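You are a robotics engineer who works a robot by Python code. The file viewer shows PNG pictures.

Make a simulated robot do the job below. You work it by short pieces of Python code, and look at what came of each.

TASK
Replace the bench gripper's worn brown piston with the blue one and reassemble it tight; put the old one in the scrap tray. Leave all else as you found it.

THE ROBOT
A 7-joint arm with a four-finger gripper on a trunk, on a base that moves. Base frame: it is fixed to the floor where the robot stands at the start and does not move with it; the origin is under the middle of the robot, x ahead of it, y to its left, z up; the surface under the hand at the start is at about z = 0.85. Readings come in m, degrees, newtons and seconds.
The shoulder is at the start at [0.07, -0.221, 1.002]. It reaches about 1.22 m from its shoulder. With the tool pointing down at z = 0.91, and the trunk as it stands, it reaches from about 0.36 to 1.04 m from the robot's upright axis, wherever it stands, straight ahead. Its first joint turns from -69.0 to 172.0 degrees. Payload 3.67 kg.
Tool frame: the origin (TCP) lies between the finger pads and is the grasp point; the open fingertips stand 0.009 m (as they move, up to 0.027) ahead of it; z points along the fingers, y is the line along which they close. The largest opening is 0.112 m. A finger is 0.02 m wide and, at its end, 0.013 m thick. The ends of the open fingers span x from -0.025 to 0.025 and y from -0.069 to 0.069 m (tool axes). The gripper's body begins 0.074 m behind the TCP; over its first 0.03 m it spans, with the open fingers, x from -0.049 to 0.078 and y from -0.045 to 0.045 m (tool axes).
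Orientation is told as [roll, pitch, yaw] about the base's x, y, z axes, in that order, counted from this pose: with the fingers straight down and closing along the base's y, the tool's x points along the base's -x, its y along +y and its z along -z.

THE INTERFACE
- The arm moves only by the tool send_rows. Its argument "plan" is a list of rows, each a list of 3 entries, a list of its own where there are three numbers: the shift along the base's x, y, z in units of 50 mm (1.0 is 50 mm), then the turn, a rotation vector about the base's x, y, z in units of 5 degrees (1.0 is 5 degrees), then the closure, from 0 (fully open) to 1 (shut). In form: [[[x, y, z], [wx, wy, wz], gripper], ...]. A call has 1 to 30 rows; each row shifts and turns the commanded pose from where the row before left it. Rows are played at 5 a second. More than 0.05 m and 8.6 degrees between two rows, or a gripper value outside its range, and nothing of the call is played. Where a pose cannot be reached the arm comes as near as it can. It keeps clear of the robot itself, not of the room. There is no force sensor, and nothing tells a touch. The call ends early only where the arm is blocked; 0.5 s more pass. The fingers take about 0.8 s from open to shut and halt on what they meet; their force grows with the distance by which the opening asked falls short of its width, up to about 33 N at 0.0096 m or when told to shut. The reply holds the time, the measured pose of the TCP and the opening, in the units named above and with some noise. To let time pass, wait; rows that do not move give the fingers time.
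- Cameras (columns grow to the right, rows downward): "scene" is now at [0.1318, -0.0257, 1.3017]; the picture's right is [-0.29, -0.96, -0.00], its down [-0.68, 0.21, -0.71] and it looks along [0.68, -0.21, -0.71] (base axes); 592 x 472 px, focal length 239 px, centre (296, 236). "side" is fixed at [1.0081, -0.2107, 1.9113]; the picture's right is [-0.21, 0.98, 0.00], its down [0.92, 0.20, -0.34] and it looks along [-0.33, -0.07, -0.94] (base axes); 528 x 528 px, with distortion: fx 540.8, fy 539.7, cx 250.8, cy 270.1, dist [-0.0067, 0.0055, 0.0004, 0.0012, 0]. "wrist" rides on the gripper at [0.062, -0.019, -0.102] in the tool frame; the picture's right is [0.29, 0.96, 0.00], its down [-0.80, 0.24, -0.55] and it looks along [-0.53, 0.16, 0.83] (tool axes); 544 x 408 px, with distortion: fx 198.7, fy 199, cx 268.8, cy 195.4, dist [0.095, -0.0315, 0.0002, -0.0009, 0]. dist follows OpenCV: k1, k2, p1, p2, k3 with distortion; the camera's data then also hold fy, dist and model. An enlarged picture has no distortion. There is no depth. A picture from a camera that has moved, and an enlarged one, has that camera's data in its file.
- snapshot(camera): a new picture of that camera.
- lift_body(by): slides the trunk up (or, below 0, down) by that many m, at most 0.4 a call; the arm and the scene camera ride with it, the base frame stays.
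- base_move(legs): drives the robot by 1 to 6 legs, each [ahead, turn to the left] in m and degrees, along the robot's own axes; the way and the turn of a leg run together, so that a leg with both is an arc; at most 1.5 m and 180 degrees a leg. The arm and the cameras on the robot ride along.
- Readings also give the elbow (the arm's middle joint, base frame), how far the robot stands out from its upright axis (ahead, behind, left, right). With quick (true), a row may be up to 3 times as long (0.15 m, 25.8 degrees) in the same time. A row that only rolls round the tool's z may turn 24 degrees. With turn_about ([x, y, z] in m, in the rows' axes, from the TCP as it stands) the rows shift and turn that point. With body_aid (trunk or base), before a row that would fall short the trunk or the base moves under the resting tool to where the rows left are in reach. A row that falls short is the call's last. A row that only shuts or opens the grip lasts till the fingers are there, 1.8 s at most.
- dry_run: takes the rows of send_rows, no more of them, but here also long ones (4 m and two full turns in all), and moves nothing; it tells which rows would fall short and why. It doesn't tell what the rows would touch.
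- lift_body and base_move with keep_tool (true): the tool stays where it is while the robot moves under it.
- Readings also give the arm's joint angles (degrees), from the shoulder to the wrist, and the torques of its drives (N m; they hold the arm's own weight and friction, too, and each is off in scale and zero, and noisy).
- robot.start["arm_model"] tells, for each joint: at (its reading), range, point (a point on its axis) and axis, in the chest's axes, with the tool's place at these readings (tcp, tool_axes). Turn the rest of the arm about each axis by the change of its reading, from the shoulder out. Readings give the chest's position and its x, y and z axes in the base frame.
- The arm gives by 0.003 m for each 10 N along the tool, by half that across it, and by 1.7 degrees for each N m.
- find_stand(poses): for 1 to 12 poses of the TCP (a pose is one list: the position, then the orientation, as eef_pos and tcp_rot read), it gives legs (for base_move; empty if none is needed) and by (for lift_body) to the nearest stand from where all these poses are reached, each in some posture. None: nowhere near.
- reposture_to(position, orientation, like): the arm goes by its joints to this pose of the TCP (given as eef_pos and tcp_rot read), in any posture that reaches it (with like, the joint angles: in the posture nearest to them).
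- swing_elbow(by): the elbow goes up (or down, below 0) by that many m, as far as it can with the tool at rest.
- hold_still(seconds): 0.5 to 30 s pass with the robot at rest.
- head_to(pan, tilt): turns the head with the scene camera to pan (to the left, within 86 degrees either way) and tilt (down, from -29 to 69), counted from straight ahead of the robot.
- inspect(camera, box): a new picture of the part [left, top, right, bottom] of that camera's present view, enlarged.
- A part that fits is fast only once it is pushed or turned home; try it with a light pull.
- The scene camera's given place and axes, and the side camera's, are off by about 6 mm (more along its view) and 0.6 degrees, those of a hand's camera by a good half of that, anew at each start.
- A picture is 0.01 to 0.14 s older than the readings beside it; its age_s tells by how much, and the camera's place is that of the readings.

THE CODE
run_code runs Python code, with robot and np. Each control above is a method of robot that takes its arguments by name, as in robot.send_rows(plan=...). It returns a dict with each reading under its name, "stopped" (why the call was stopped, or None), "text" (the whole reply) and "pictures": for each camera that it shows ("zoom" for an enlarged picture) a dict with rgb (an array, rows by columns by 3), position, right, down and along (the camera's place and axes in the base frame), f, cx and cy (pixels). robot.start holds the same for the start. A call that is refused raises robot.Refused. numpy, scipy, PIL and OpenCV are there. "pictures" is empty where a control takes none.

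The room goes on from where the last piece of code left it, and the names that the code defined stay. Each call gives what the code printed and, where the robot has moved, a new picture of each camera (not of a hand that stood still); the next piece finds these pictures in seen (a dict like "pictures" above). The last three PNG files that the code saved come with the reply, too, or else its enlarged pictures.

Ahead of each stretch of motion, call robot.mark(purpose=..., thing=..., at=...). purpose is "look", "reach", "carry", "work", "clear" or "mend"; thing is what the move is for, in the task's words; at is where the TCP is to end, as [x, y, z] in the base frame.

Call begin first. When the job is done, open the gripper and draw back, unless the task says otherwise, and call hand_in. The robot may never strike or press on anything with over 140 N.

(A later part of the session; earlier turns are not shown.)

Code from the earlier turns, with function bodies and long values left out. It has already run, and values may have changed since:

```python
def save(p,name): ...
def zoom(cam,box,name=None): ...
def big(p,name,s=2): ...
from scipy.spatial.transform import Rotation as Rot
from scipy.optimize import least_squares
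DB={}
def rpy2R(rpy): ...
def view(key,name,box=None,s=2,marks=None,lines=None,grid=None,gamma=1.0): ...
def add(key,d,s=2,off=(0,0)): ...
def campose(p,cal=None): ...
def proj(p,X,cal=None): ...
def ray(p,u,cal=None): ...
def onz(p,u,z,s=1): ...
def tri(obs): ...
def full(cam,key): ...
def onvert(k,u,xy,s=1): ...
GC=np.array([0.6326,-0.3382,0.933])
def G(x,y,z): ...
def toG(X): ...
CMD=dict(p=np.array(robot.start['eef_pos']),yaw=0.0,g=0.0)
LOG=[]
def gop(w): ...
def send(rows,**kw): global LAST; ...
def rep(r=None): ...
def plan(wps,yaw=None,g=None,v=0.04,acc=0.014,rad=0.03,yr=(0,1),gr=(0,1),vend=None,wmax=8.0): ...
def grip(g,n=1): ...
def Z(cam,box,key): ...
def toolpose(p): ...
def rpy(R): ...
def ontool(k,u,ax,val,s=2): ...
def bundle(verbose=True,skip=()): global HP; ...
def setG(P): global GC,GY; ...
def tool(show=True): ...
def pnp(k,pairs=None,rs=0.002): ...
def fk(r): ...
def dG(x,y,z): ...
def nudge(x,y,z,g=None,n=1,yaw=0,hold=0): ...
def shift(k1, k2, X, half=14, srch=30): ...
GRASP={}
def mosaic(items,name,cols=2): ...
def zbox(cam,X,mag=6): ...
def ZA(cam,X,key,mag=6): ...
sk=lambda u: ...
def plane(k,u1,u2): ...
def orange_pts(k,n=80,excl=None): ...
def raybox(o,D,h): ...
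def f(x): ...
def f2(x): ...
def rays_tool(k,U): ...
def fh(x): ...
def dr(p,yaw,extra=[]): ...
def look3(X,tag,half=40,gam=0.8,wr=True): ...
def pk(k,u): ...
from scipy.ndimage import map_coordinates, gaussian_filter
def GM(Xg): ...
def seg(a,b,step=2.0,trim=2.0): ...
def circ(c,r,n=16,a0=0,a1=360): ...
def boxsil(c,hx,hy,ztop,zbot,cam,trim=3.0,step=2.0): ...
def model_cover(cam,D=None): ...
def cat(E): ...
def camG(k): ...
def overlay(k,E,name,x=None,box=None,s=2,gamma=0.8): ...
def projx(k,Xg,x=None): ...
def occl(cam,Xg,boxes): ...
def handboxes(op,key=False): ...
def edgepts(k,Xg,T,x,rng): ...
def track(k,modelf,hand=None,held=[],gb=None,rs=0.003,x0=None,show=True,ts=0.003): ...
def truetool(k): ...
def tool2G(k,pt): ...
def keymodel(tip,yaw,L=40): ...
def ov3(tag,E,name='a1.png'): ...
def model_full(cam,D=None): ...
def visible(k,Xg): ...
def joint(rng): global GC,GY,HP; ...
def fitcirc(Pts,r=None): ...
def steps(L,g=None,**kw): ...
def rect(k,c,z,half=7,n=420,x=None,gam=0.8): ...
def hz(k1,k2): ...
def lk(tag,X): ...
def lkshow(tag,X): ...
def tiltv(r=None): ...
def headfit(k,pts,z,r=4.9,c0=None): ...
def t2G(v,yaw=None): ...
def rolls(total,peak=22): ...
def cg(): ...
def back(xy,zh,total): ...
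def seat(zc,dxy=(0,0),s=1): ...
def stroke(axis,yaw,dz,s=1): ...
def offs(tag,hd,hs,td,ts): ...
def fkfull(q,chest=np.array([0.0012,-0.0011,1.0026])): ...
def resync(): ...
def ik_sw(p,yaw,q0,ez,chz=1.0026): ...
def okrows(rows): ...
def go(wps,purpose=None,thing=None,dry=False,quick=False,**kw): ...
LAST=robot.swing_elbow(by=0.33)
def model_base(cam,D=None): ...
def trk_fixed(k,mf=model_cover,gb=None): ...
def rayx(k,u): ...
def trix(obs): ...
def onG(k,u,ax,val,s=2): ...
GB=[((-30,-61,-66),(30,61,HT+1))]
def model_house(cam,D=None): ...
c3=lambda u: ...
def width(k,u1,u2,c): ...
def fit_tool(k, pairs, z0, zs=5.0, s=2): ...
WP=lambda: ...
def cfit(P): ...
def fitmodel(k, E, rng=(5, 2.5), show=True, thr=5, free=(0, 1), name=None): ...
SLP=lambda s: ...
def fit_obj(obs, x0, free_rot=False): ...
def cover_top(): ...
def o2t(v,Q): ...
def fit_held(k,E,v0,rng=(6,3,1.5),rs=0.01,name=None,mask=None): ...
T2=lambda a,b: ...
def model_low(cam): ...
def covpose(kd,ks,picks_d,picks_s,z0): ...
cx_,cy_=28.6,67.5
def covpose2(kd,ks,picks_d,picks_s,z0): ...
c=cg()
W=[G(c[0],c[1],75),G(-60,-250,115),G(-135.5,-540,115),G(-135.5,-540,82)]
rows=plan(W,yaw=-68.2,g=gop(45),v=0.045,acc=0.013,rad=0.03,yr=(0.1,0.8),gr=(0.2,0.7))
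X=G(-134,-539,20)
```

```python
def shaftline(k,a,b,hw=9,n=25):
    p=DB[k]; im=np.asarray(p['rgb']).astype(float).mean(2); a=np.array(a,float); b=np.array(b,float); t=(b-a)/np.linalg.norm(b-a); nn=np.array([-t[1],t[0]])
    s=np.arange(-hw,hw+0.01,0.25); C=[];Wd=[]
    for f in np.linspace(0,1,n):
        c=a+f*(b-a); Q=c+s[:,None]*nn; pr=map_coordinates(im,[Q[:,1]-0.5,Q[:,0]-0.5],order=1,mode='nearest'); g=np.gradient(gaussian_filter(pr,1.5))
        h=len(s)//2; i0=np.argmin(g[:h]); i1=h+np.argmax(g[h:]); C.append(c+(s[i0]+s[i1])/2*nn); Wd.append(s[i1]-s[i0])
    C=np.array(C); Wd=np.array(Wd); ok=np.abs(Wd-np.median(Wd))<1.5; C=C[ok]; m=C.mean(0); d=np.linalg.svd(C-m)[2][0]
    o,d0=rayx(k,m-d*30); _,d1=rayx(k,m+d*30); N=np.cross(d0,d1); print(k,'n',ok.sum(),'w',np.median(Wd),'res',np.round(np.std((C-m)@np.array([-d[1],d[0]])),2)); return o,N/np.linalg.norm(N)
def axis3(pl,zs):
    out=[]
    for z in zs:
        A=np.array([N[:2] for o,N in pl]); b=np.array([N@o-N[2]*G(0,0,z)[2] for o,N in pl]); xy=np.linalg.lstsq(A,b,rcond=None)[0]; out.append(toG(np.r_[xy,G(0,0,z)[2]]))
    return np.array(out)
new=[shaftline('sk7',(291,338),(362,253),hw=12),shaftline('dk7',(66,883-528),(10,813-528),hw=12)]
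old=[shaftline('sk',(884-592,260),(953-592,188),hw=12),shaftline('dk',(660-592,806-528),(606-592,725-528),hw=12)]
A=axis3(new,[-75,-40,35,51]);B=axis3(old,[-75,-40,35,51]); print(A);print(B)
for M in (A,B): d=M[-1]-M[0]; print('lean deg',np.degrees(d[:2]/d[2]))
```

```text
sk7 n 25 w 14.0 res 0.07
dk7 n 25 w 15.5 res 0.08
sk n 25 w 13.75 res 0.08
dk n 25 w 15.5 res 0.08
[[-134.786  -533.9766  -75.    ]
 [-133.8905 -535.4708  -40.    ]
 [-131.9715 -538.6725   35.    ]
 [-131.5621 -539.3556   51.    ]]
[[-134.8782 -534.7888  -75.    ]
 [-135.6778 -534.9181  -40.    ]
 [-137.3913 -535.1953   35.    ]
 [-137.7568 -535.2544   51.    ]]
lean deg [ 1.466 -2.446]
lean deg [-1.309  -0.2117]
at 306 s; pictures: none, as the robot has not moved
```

```python
yk=np.radians(-68.2); TX=-np.array([np.cos(yk),np.sin(yk),0]); print('tool x in G',toG(GC+TX/1000))
TH=2.85; OM=np.cross([0,0,1.],-TX)*TH
c=cg()
W=[G(c[0],c[1],75),G(-60,-250,110),G(-130.2,-543.8,110),G(-131.1,-541.9,54)]
rows=plan(W,yaw=-68.2,g=gop(38),v=0.045,acc=0.013,rad=0.03,yr=(0.1,0.75),gr=(0.2,0.7))
idx=[i for i,r in enumerate(rows) if abs(r[1][2])>1e-9][-1]+1; n=len(rows)-idx; print(len(rows),idx,n)
for r in rows[idx:]: r[1][0]=float(OM[0]/5/n); r[1][1]=float(OM[1]/5/n)
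if okrows(rows):
    robot.mark(purpose='reach',thing='hex key',at=[float(v) for v in W[-1]])
    rep(send(rows)); print(LAST['text'][-400:])
Z('wrist',[190,30,390,260],'wk8'); mosaic([('wk8',[150,80,400,380],2,0.8),('wk2',[150,80,400,380],2,0.8)],'a1.png')
ZA('scene',G(-134,-539,20),'sk8'); view('sk8','a2.png',s=2)
```

```text
tool x in G [-0.4522  0.8919  0.    ]
18 13 5
t 310.1 stop None | cmdG [-131.1 -541.9   54. ] yaw -68.2 | measG [-127.5 -543.    54.2] [-0.1, 2.5, -68.4] open 0.0377
   q [154.8, 26.0, -58.0, 84.2, 10.0, -63.9, 2.3] tau [23.63, -34.2, -3.51, -13.89, -0.08, 0.03, -0.01] chest z 1.0019
 -13.89, -0.08, 0.03, -0.01]
elbow: [0.2836, -0.4769, 1.3987]
joints allow a turn about the tool's z of: [200.0, -190.0]
trunk travel left (down, up): [-0.45, 0.39]
robot x, y, heading: [0.0017, -0.0013, 0.2]
stands out: [0.526, 0.28, 0.3, 0.941]
chest position: [0.0, -0.0016, 1.0019]
chest axes: [[1.0, -0.0001, -0.0003], [0.0001, 1.0, 0.0006], [0.0003, -0.0006, 1.0]]
head pan, tilt: [-17.1, 45.0]
at 310 s; pictures: scene, wrist, side, a1.png, a2.png
```

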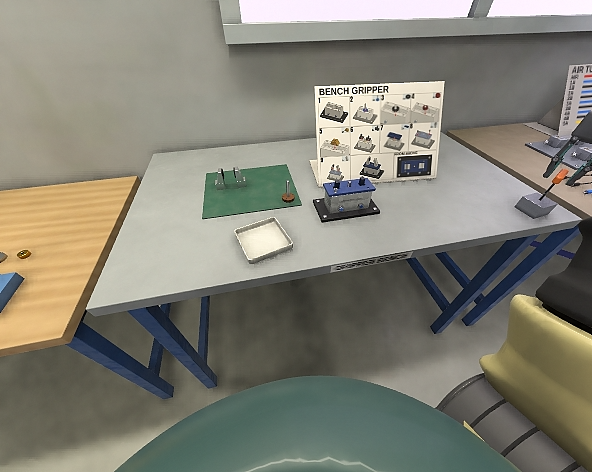

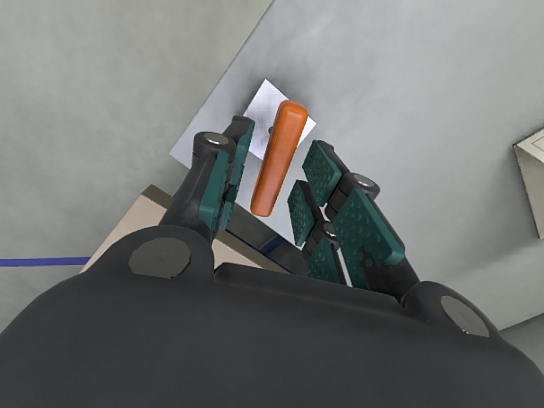

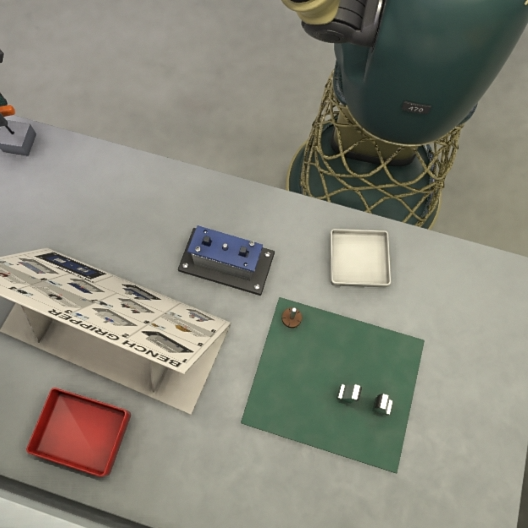

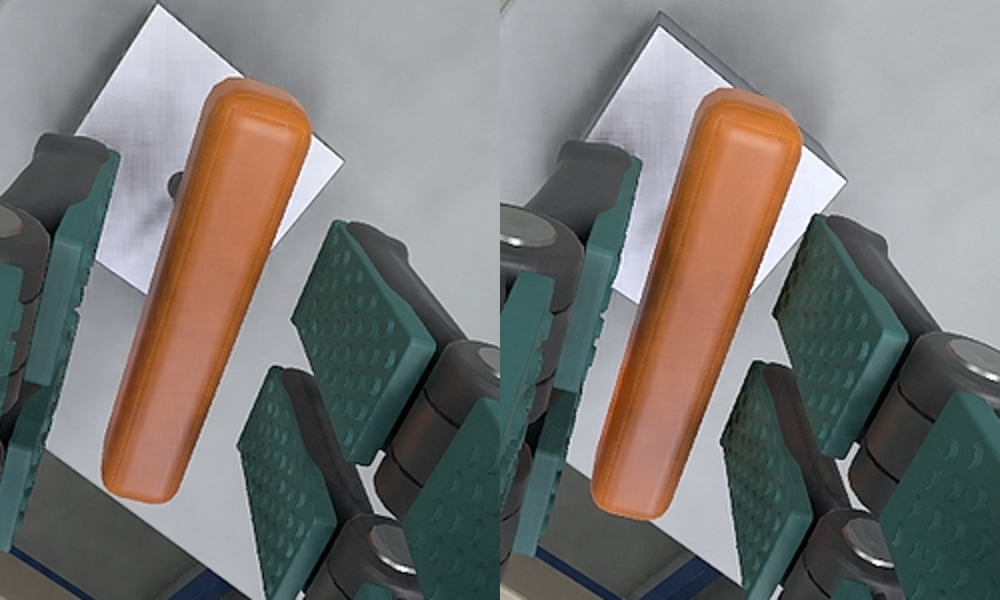

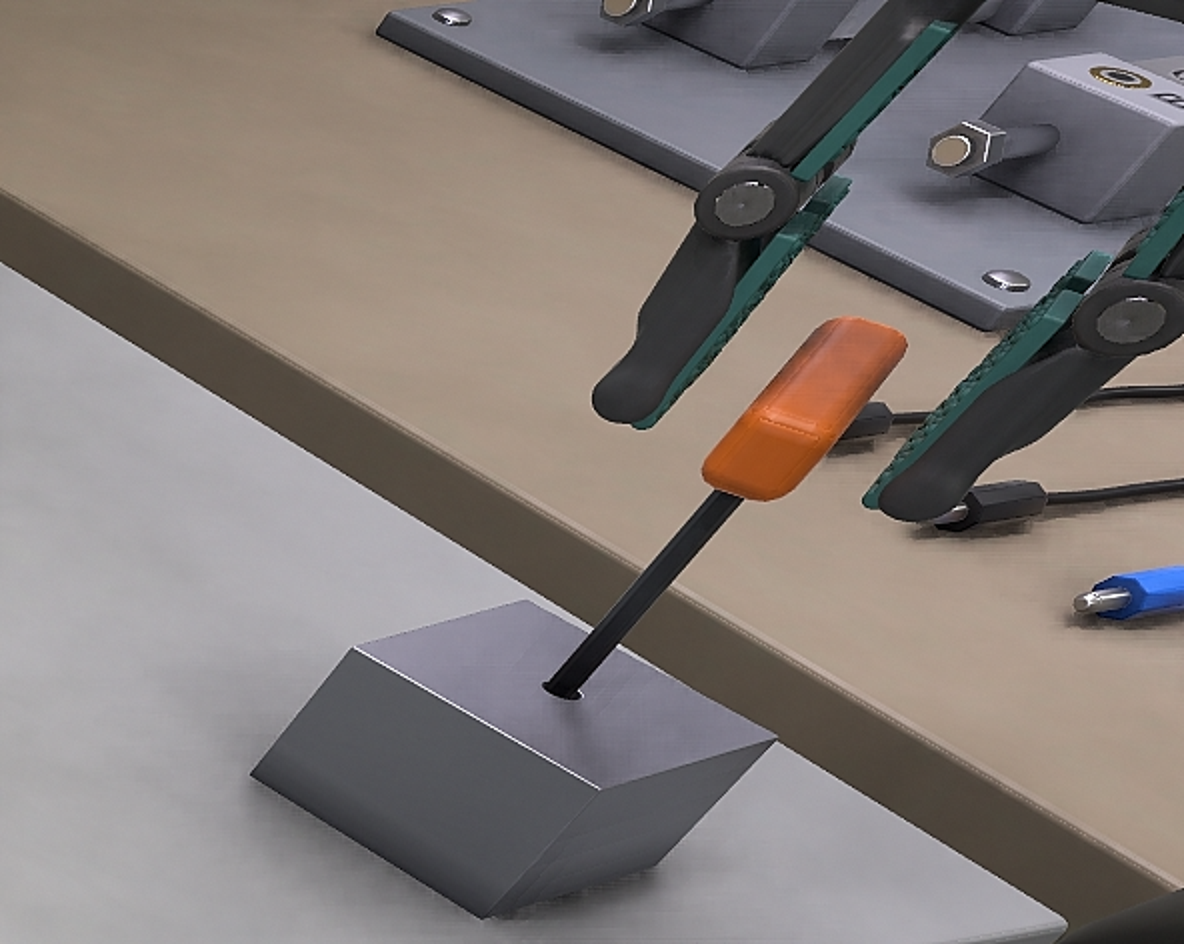

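```python
import cv2
def hull_planes(k,frame='tool'):
    a=np.asarray(DB[k]['rgb']).astype(float); a=cv2.resize(a,None,fx=4,fy=4,interpolation=cv2.INTER_CUBIC)
    sc=(a[...,0]-a[...,2])/(a[...,0]+a[...,2]+20); m=((sc>0.2)&(a[...,0]>1.25*a[...,1])).astype(np.uint8)
    n,lab,st,_=cv2.connectedComponentsWithStats(m); m=lab==1+np.argmax(st[1:,4]); ys,xs=np.nonzero(m); P=cv2.convexHull(np.c_[xs,ys].astype(np.int32))[:,0]; P=(P+0.5)/4
    out=[]
    for an in np.radians(np.arange(0,360,5)):
        nn=np.array([np.cos(an),np.sin(an)]); u=P[np.argmax(P@nn)]; t=np.array([-nn[1],nn[0]])
        c,d0=ray(k,u-t*20); _,d1=ray(k,u+t*20); N=np.cross(d0,d1); N/=np.linalg.norm(N); _,d2=ray(k,u+nn*5)
        if N@d2<0: N=-N
        if frame=='tool': o,Rt=toolpose(k); out.append(np.r_[N@Rt,(N@(c-o))*1000])
        else: out.append(np.r_[N,(N@(c-GC))*1000])
    return np.array(out)
def supp(v,D,Pl):
    R=Rot.from_rotvec(v[3:]).as_matrix(); return Pl[:,:3]@v[:3]+np.abs(Pl[:,:3]@R)@(D[:3]-D[3])+D[3]-Pl[:,3]
ks=['wk1','wk2','wk6','wk8']; PL={k:hull_planes(k) for k in ks+['wk3']}
def f(x): return np.concatenate([supp(x[4+6*i:10+6*i],x[:4],PL[k]) for i,k in enumerate(ks)]+[(x[:4]-[40,8,9,4])*[2,2,0.3,0.3]]+[x[4+6*i+3:4+6*i+4]*10 for i in range(4)])
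s=least_squares(f,np.r_[40,8,9,4,np.concatenate([[0,0,z,0,0,0] for z in(45,14,14,17)])],loss='soft_l1',f_scale=0.2)
KD=s.x[:4]; print(KD,np.sqrt(np.mean(s.fun**2)))
for i,k in enumerate(ks): v=s.x[4+6*i:10+6*i]; print(k,np.round(v[:3],2),np.round(np.degrees(v[3:]),2))
def fitkey(k,z=14):
    PL[k]=hull_planes(k); r=least_squares(lambda v:np.r_[supp(v,KD,PL[k]),v[3]*30],[0,0,z,0,0,0],loss='cauchy',f_scale=0.2); v=r.x
    tip=v[:3]+Rot.from_rotvec([0,v[4],0]).apply([0,0,112]); print(k,np.round(v[:3],2),np.round(np.degrees(v[3:]),2),'tip x',round(tip[0],2),'med',np.round(np.median(np.abs(r.fun)),2)); return v
for k in ks+['wk3']: fitkey(k,45 if k=='wk1' else 14)
```

```text
[39.9815  8.0423  9.7815  4.7025] 0.06702288386372117
wk1 [ 2.34  3.7  52.31] [-0.37 -0.75 -0.27]
wk2 [ 0.06 -0.82 20.63] [-0.17 -1.51 -0.05]
wk6 [-6.26  1.93 21.43] [ 0.05  1.74 -0.06]
wk8 [ 1.51  0.61 24.29] [ 1.43 -0.38 -0.17]
wk1 [ 2.32  3.71 52.42] [-0.11 -0.92 -0.23] tip x 0.52 med 0.04
wk2 [ 0.05 -0.82 20.69] [-0.05 -1.6  -0.03] tip x -3.08 med 0.04
wk6 [-6.26  1.93 21.43] [ 0.02  1.76 -0.06] tip x -2.83 med 0.04
wk8 [ 1.49  0.63 24.42] [  0.19 179.39   2.71] tip x 2.68 med 0.04
wk3 [-0.2   0.73 21.02] [ 0.12 -1.1   0.11] tip x -2.35 med 0.07
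at 310 s; pictures: none, as the robot has not moved
```

```python
for k in ['dk1','dk2','sk2','dk3','sk3','dk4','sk4','sA','dA','sB','dB','dC','sC','dD','sD']:
    print(k,np.round(toG(DB[k]['cmd']['p']),1),round(DB[k]['cmd']['yaw'],1),DB[k]['meas'][1],np.round(toG(DB[k]['meas'][0]),1),DB[k]['f'])
mosaic([('sk3',None,1,0.8),('dk3',None,1,0.8),('wk4',None,1,0.8),('wk5',None,1,0.8)],'a1.png')
```

```text
dk1 [-137.5 -541.2   82.2] -68.3 [ -0.2   0.1 -68.4] [-135.4 -541.    80.4] 3219.1
dk2 [-134.8 -537.2   51.2] -68.2 [  0.2   0.  -68.4] [-132.3 -537.3   52.1] 3222.2
sk2 [-134.8 -537.2   51.2] -68.2 [  0.2   0.  -68.4] [-132.3 -537.3   52.1] 1429.2
dk3 [-134.8 -537.2   51.2] -68.2 [  0.2   0.1 -67.9] [-132.3 -537.8   51.7] 3222.2
sk3 [-134.8 -537.2   51.2] -68.2 [  0.2   0.1 -67.9] [-132.3 -537.8   51.7] 1429.2
dk4 [-134.8 -537.2  101.2] -68.2 [  0.2   0.1 -68. ] [-132.1 -536.9  102.2] 3222.2
sk4 [-134.8 -537.2  101.2] -68.2 [  0.2   0.1 -68. ] [-132.1 -536.9  102.2] 1429.2
sA [ 21.  -47.8 134.7] -153.0 [  -0.2    0.1 -153.1] [ 23.1 -47.4 137.2] 1434.7
dA [ 21.  -47.8 134.7] -153.0 [  -0.2    0.1 -153.1] [ 23.1 -47.4 137.2] 3234.6
sB [ 20.7 -49.1 126.2] -153.0 [  -0.3    0.2 -153. ] [ 22.  -47.8 131.8] 1436.3
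dB [ 20.7 -49.1 126.2] -153.0 [  -0.3    0.2 -153. ] [ 22.  -47.8 131.8] 3234.6
dC [ 20.7 -49.1 126.2] -141.0 [  -0.4    0.1 -141.3] [ 23.4 -48.  131.2] 3234.6
sC [ 20.7 -49.1 126.2] -141.0 [  -0.4    0.1 -141.3] [ 23.4 -48.  131.2] 1434.7
dD [ 20.7 -49.1 126.2] -113.0 [   0.2    0.3 -112.9] [ 22.7 -49.3 128.1] 3234.6
sD [ 20.7 -49.1 126.2] -113.0 [   0.2    0.3 -112.9] [ 22.7 -49.3 128.1] 1434.7
at 310 s; pictures: a1.png
```

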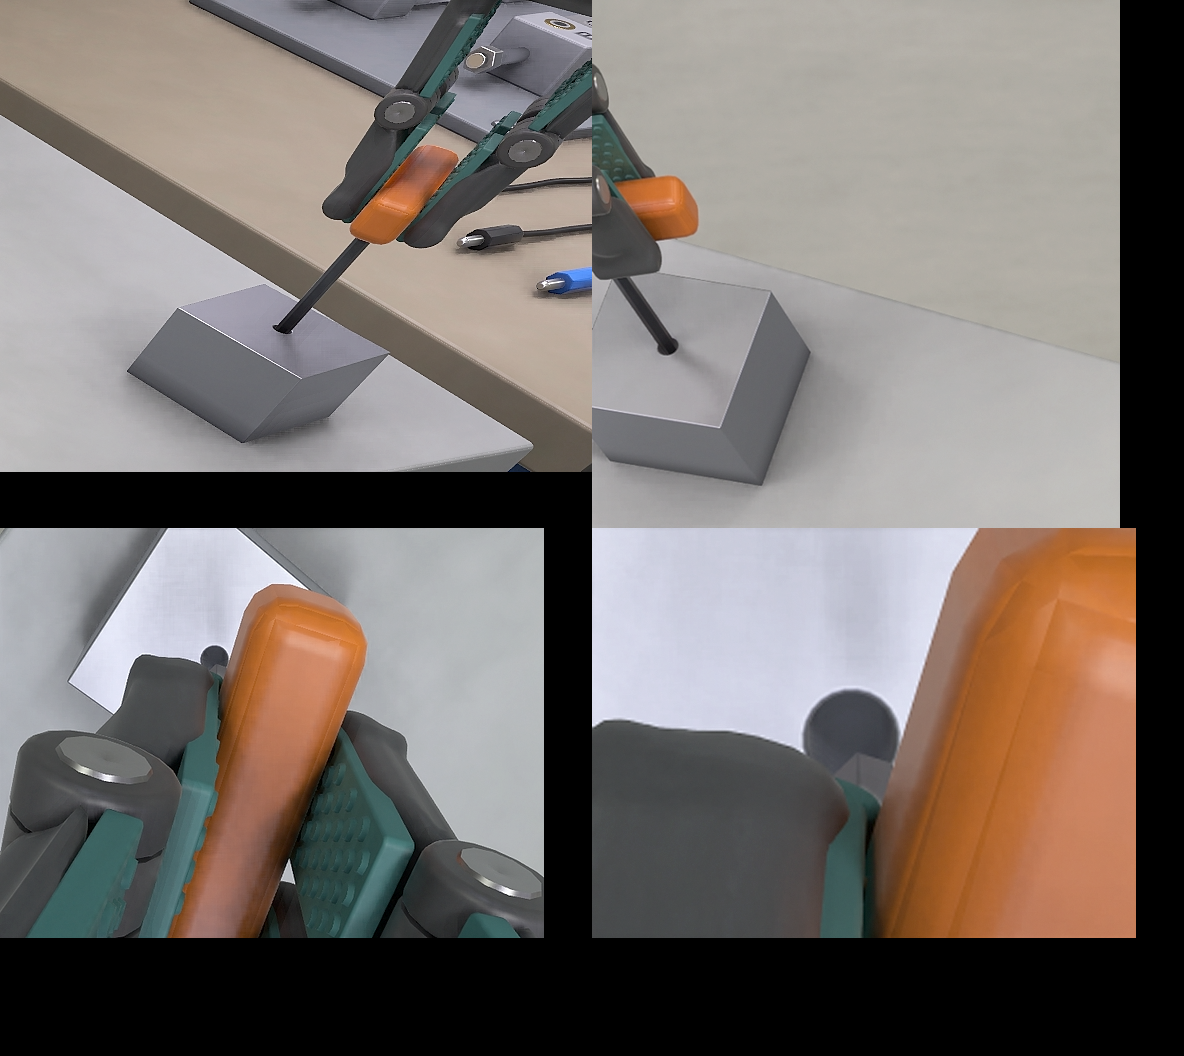

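```python
for u in [(850-592,756-528),(891-592,763-528),(835-592,776-528)]: print(np.round(ontool('wk5',u,2,126,s=1),2))
mosaic([('sA',None,1,0.8),('dA',None,1,0.8),('wA',None,1,0.8)],'a1.png')
```

```text
[  3.21  -1.55 126.  ]
[  3.62   1.64 126.  ]
[  1.43  -2.23 126.  ]
at 310 s; pictures: a1.png
```

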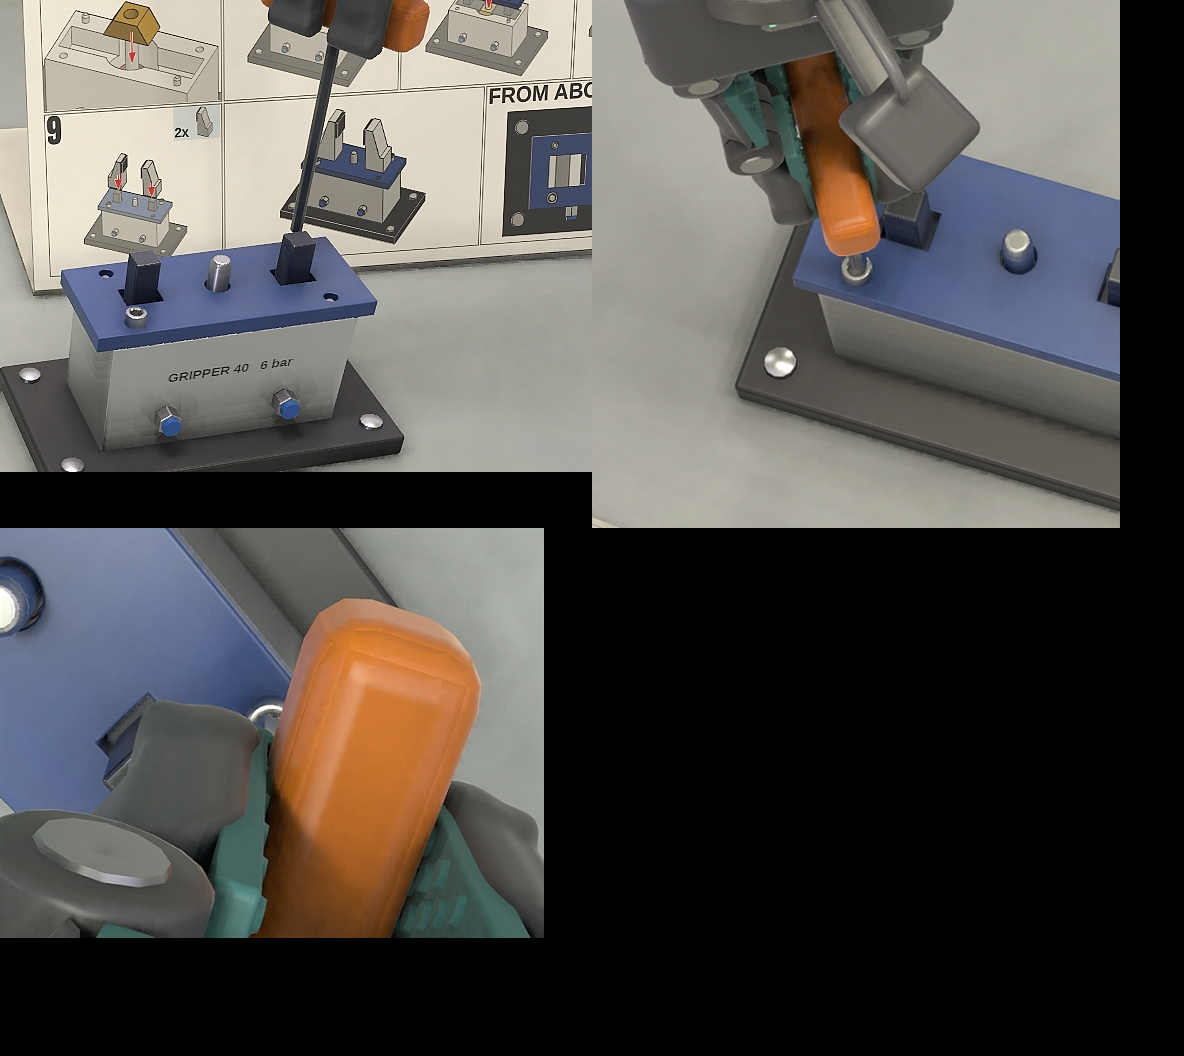

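```python
cv=lambda u:(np.array(u)/2+[150,80])
a=[ontool('wk8',cv(u),2,94.6,s=1) for u in [(157,3),(345,161)]]; b=[ontool('wk2',cv(u),2,91,s=1) for u in [(160,24),(346,181)]]
print(np.round(a,2),np.round(b,2),np.round(np.mean(a,0)-np.mean(b,0),2))
tool()
Z('wrist',[255,108,295,138],'wk8z'); view('wk8z','a1.png',s=2,gamma=0.7)
```

```text
[[ 43.51 -19.19  94.6 ]
 [ 23.44  37.03  94.6 ]] [[ 39.91 -17.38  91.  ]
 [ 19.54  38.28  91.  ]] [ 3.75 -1.53  3.6 ]
   tool G [-126.64 -543.75   54.81] rpy [ -0.01   2.57 -68.31]  minus cmd [ 4.46 -1.85  0.81]
at 310 s; pictures: a1.png
```

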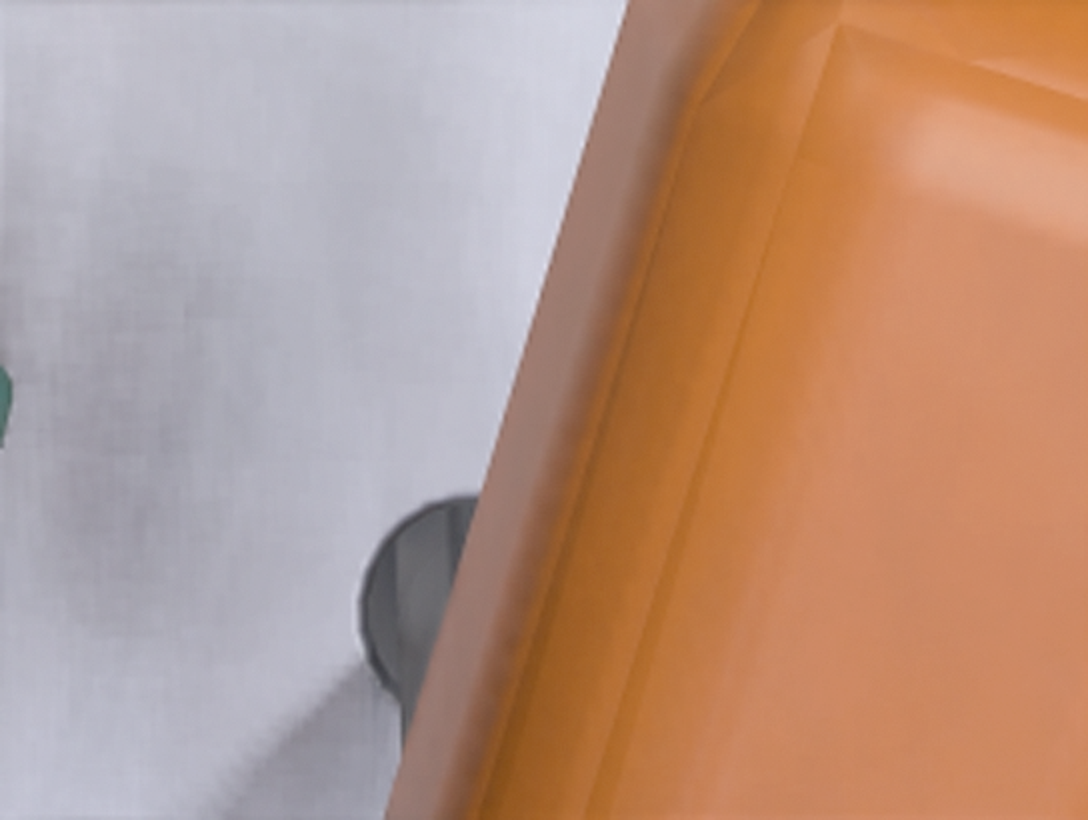

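```python
d=TX*(1.3+0.2)/1000+np.array([0,0,-0.0033]); OM2=OM/TH*0.9
rows=[[list(map(float,d/0.05/2)),[float(OM2[0]/10),float(OM2[1]/10),0.],gop(w)] for w in (32,28)]
rep(send(rows)); TILT=OM+OM2
Z('wrist',[190,30,390,260],'wk9'); fitkey('wk9',21)
grip(1.0); GRASP['key3']=(CMD['p'].copy(),TILT.copy())
Z('wrist',[190,30,390,260],'wk10'); fitkey('wk10',21); mosaic([('wk10',[150,80,400,380],2,0.8),('wk3',[150,80,400,380],2,0.8)],'a1.png')
```

```text
t 311.7 stop None | cmdG [-131.8 -540.6   50.7] yaw -68.2 | measG [-128.8 -542.4   51.3] [0.3, 3.7, -68.3] open 0.0284
   q [154.9, 26.4, -57.9, 84.1, 10.0, -64.9, 2.2] tau [23.19, -34.48, -3.39, -14.32, -0.05, -0.15, -0.05] chest z 1.0019
wk9 [-1.99  0.95 21.52] [ 1.31 -1.65 -0.09] tip x -5.22 med 0.07
t 312.5 stop None | cmdG [-131.8 -540.6   50.7] yaw -68.2 | measG [-129.4 -541.4   50.5] [0.3, 3.8, -68.3] open 0.0161
   q [154.8, 26.4, -57.9, 84.1, 10.0, -64.9, 2.2] tau [22.92, -34.26, -3.06, -14.27, -0.08, -0.16, -0.02] chest z 1.0019
wk10 [-2.15  0.88 21.17] [ 1.92 -1.66  0.04] tip x -5.4 med 0.07
at 313 s; pictures: scene, wrist, side, a1.png
```

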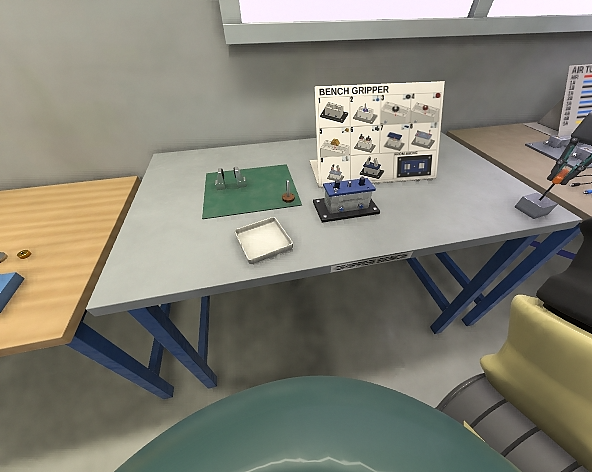

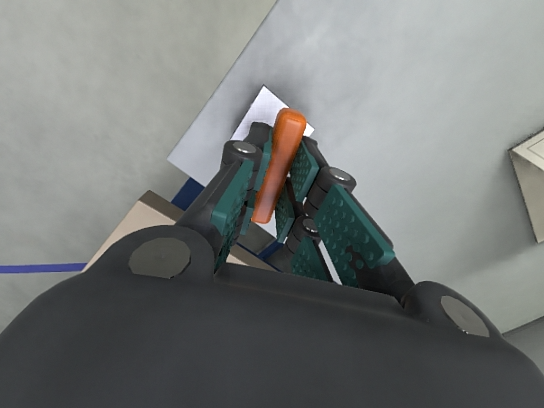

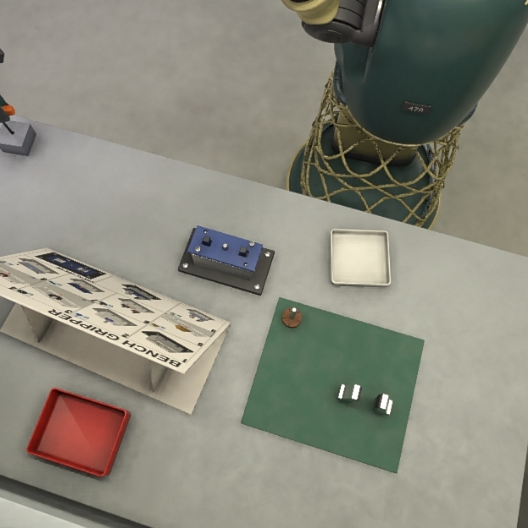

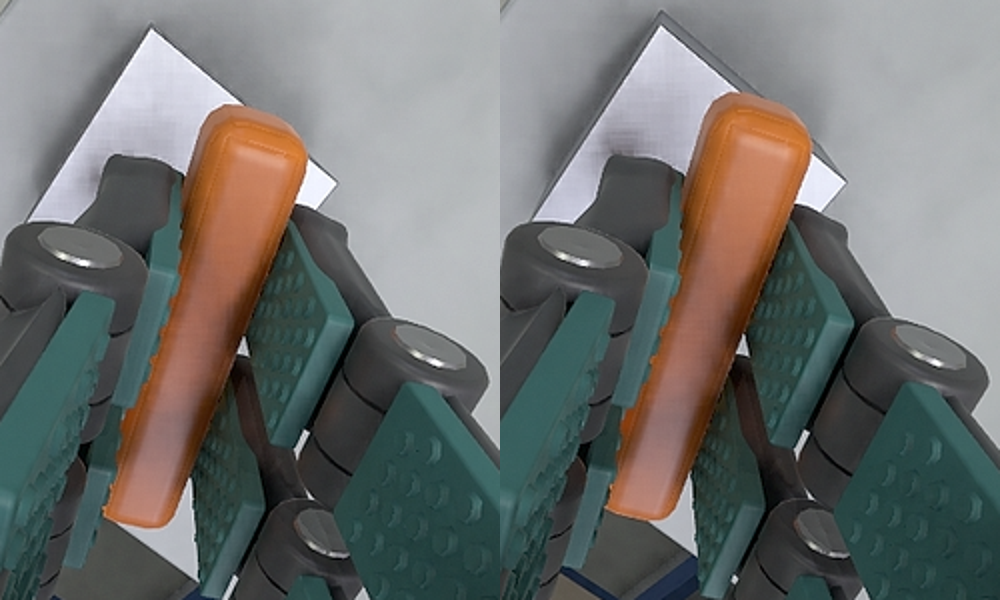

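```python
robot.mark(purpose='mend',thing='hex key',at=[float(v) for v in CMD['p']-TX*0.0017])
grip(gop(22))
d=-TX*1.7/1000; OM3=-OM/TH*0.3
rep(send([[list(map(float,d/0.05)),[float(OM3[0]/5),float(OM3[1]/5),0.],gop(22)],[[0,0,0],[0,0,0],gop(22)]])); TILT=TILT+OM3
Z('wrist',[190,30,390,260],'wk11'); fitkey('wk11',21); mosaic([('wk11',[150,80,400,380],2,0.8),('wk3',[150,80,400,380],2,0.8)],'a1.png')
```

```text
t 313.2 stop None | cmdG [-131.8 -540.6   50.7] yaw -68.2 | measG [-129.6 -541.7   50.8] [0.3, 3.8, -68.3] open 0.0225
   q [154.8, 26.5, -57.9, 84.1, 10.0, -65.0, 2.2] tau [22.48, -34.67, -3.07, -14.68, -0.03, -0.19, -0.02] chest z 1.0019
t 313.9 stop None | cmdG [-131.  -542.1   50.7] yaw -68.2 | measG [-128.8 -542.5   51.9] [0.1, 3.5, -68.3] open 0.0225
   q [154.6, 26.4, -57.9, 84.0, 9.9, -64.8, 2.3] tau [23.03, -34.07, -3.23, -14.03, 0.01, -0.11, -0.06] chest z 1.0019
wk11 [-0.83  1.83 21.64] [ 1.44 -0.26 -0.17] tip x -1.33 med 0.04
at 314 s; pictures: scene, wrist, side, a1.png
```

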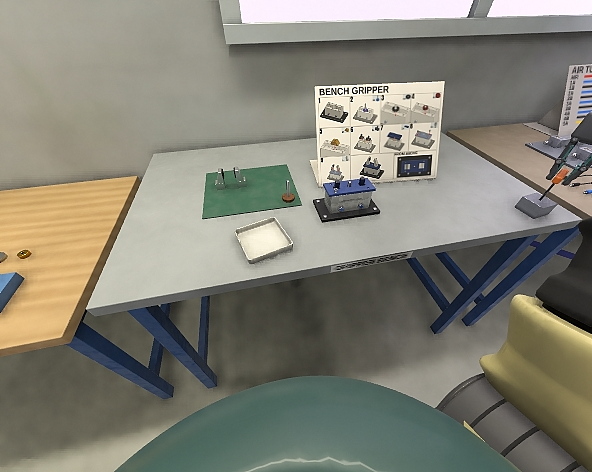

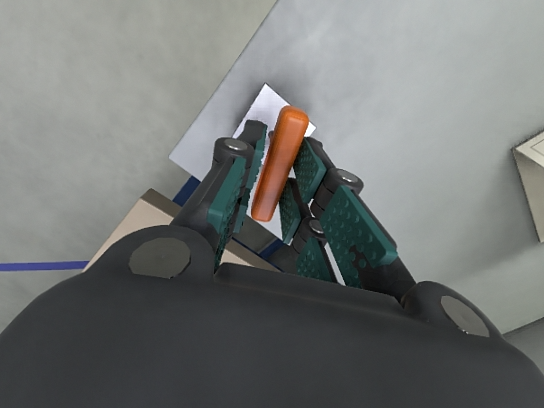

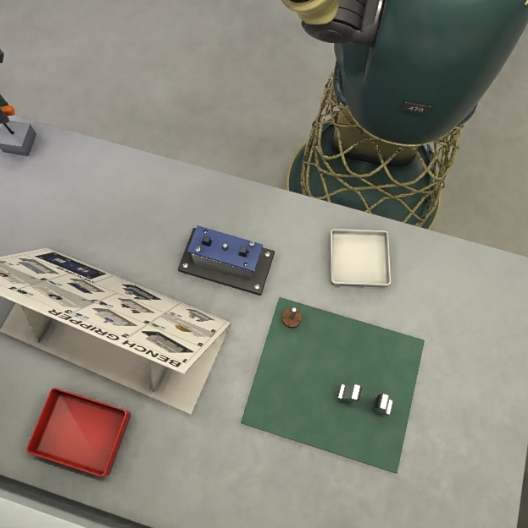

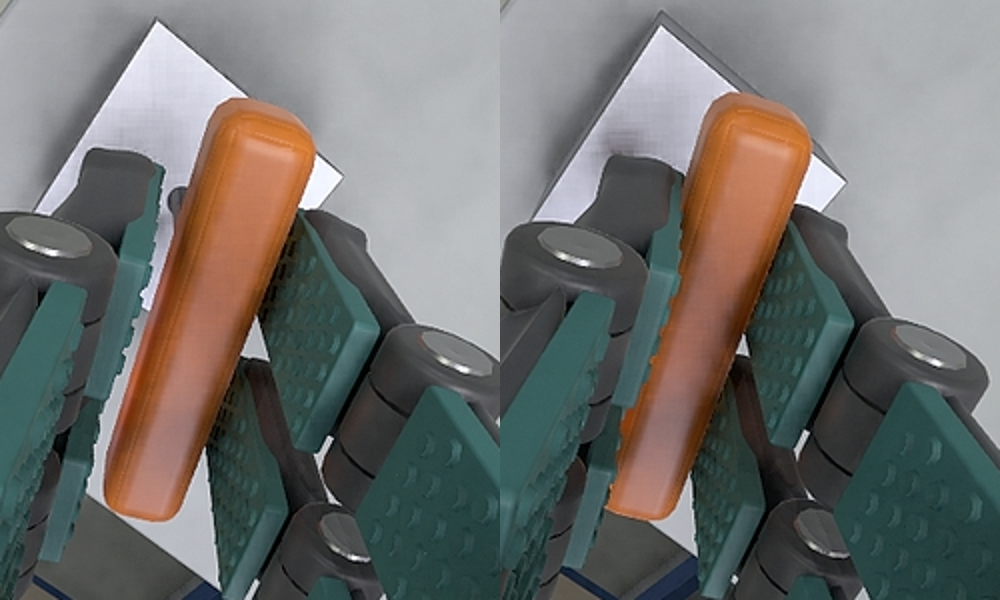

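```python
robot.mark(purpose='reach',thing='hex key',at=[float(v) for v in CMD['p']])
grip(1.0); GRASP['key3']=(CMD['p'].copy(),TILT.copy())
Z('wrist',[190,30,390,260],'wk12'); fitkey('wk12',21)
# rise along the key's axis while righting the hand about the tip
tilt=np.radians(TILT); up=np.cross(tilt,[0,0,1.])          # horizontal part of the hand's up axis
dz=np.array([4,9,13,15,12,7])/1000; fr=np.array([0.1,0.2,0.25,0.2,0.15,0.1])
rows=[[list(map(float,(np.array([0,0,z])-up*0.126*f)/0.05)),[float(-TILT[0]*f/5),float(-TILT[1]*f/5),0.],1.0] for z,f in zip(dz,fr)]
robot.mark(purpose='carry',thing='hex key',at=[float(v) for v in CMD['p']+np.array([0,0,0.06])-up*0.126])
rep(send(rows))
Z('wrist',[262,116,282,131],'wk13'); Z('wrist',[190,30,390,260],'wk14'); fitkey('wk14',21)
mosaic([('wk13',None,1,0.7),('wk5',None,1,0.7),('wk14',None,1,0.7)],'a1.png')
ZA('side',G(0,0,0),'dc12'); view('dc12','a2.png',s=2,gamma=0.8); ZA('scene',G(0,0,0),'sc12'); view('sc12','a3.png',s=2,gamma=0.8)
```

```text
t 314.4 stop None | cmdG [-131.  -542.1   50.7] yaw -68.2 | measG [-128.3 -542.3   52.1] [0.0, 3.6, -68.3] open 0.0162
   q [154.6, 26.4, -57.9, 83.9, 9.9, -64.9, 2.3] tau [22.82, -34.29, -3.27, -14.23, 0.03, -0.05, -0.04] chest z 1.0019
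wk12 [-0.69  0.77 21.71] [ 0.83 -0.87 -0.01] tip x -2.38 med 0.07
t 316.1 stop None | cmdG [-134.4 -535.3  110.7] yaw -68.2 | measG [-132.1 -536.2  112.4] [-0.3, 0.1, -68.2] open 0.0162
   q [157.5, 22.5, -59.7, 84.3, 9.4, -65.9, 2.6] tau [22.58, -32.97, -3.67, -15.29, -0.04, -0.12, -0.06] chest z 1.0019
wk14 [-0.59  0.9  21.01] [ 0.19 -0.72 -0.39] tip x -2.0 med 0.06
at 316 s; pictures: scene, wrist, side, a1.png, a2.png, a3.png
```

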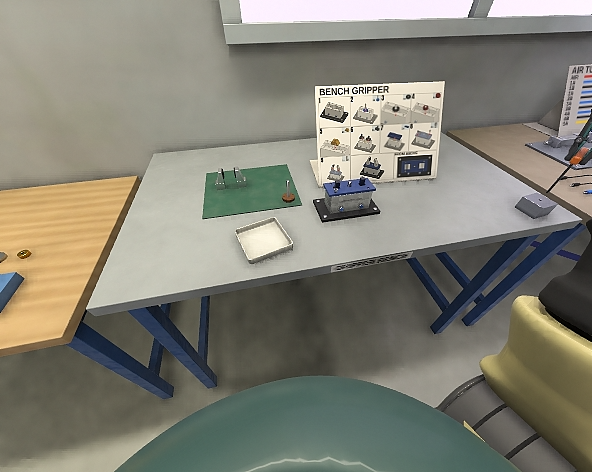

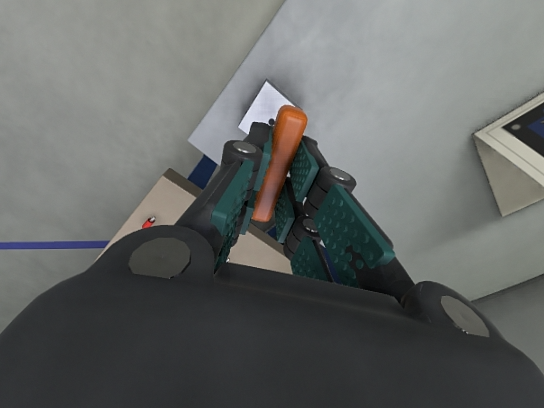

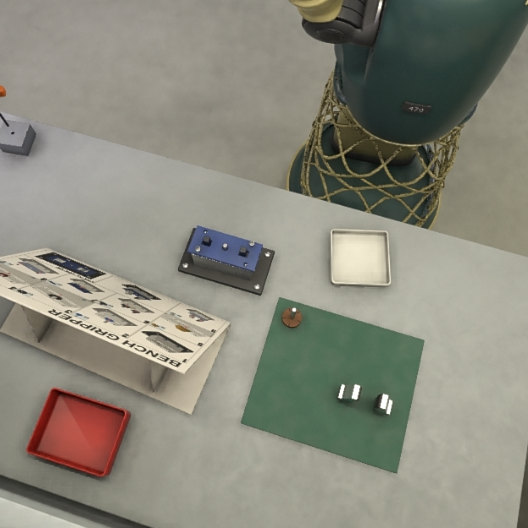

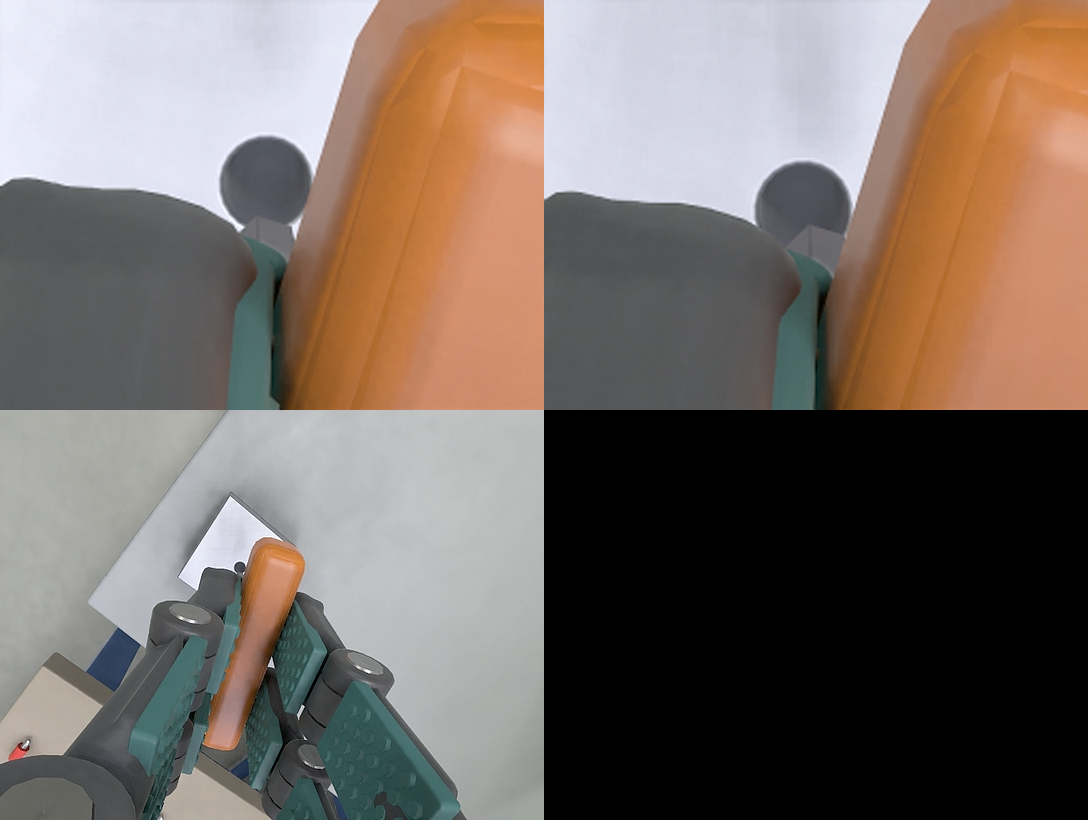

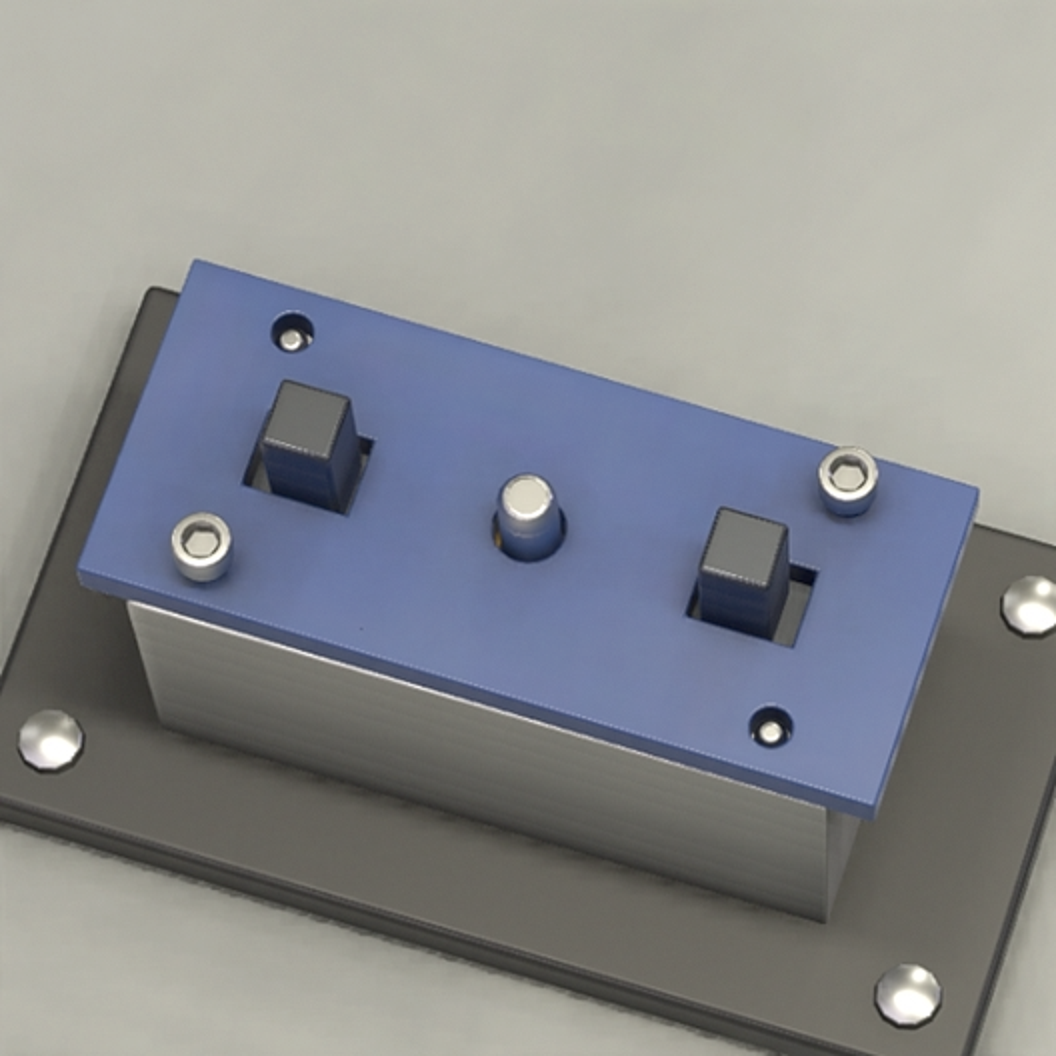

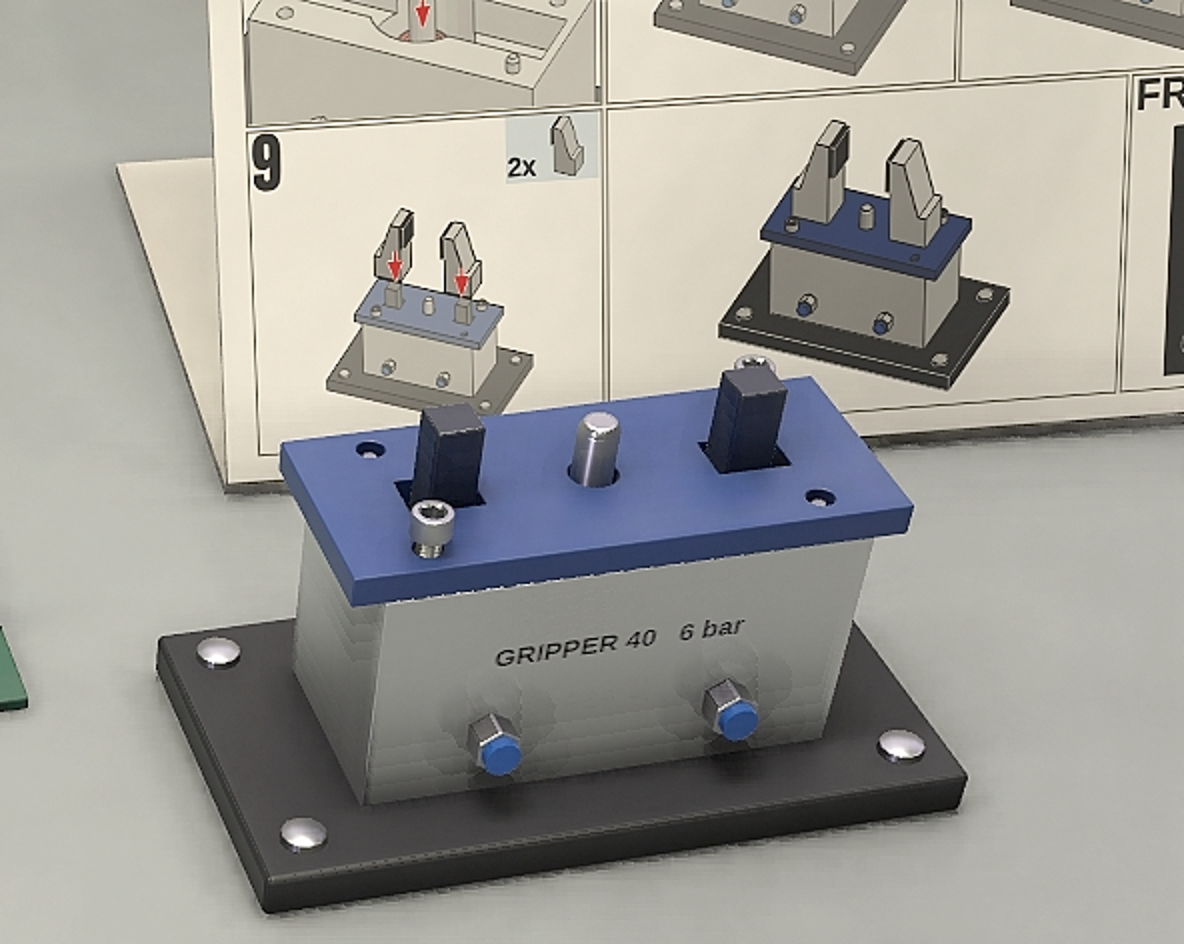

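```python
for u in [(257,216),(291,224)]: print(np.round(ontool('wk13',u,2,126,s=1),2))
for k in('dc12','sc12'): trk_fixed(k)
T2=lambda a,b: np.round(trix([('dc12',np.array(a)/2),('sc12',np.array(b)/2)]),2)
print('L head',T2((848,476),(433,513)),'R head',T2((201,543),(755,366)), onG('dc12',(201,543),2,10))
Z('side',[190,248,220,278],'dhR'); Z('side',[245,230,275,260],'dhL')
mosaic([('dc12',[70,240,130,300],9,0.8),('dc12',[394,208,454,268],9,0.8),('sc12',[186,226,246,286],9,0.8),('sc12',[348,160,408,220],9,0.8)],'a1.png')
```

```text
[  3.08  -1.59 126.  ]
[  3.26   1.11 126.  ]
dc12 [ 0.17 -0.14 -0.29] [0. 0. 0.] 292 310 0.46
sc12 [0.04 0.25 0.13] [-0.  0.  0.] 333 356 0.23
L head [-20.35  47.6    9.06] R head [ 21.55 -48.02   9.16] [ 21.9082 -47.7078  10.    ]
at 316 s; pictures: a1.png
```

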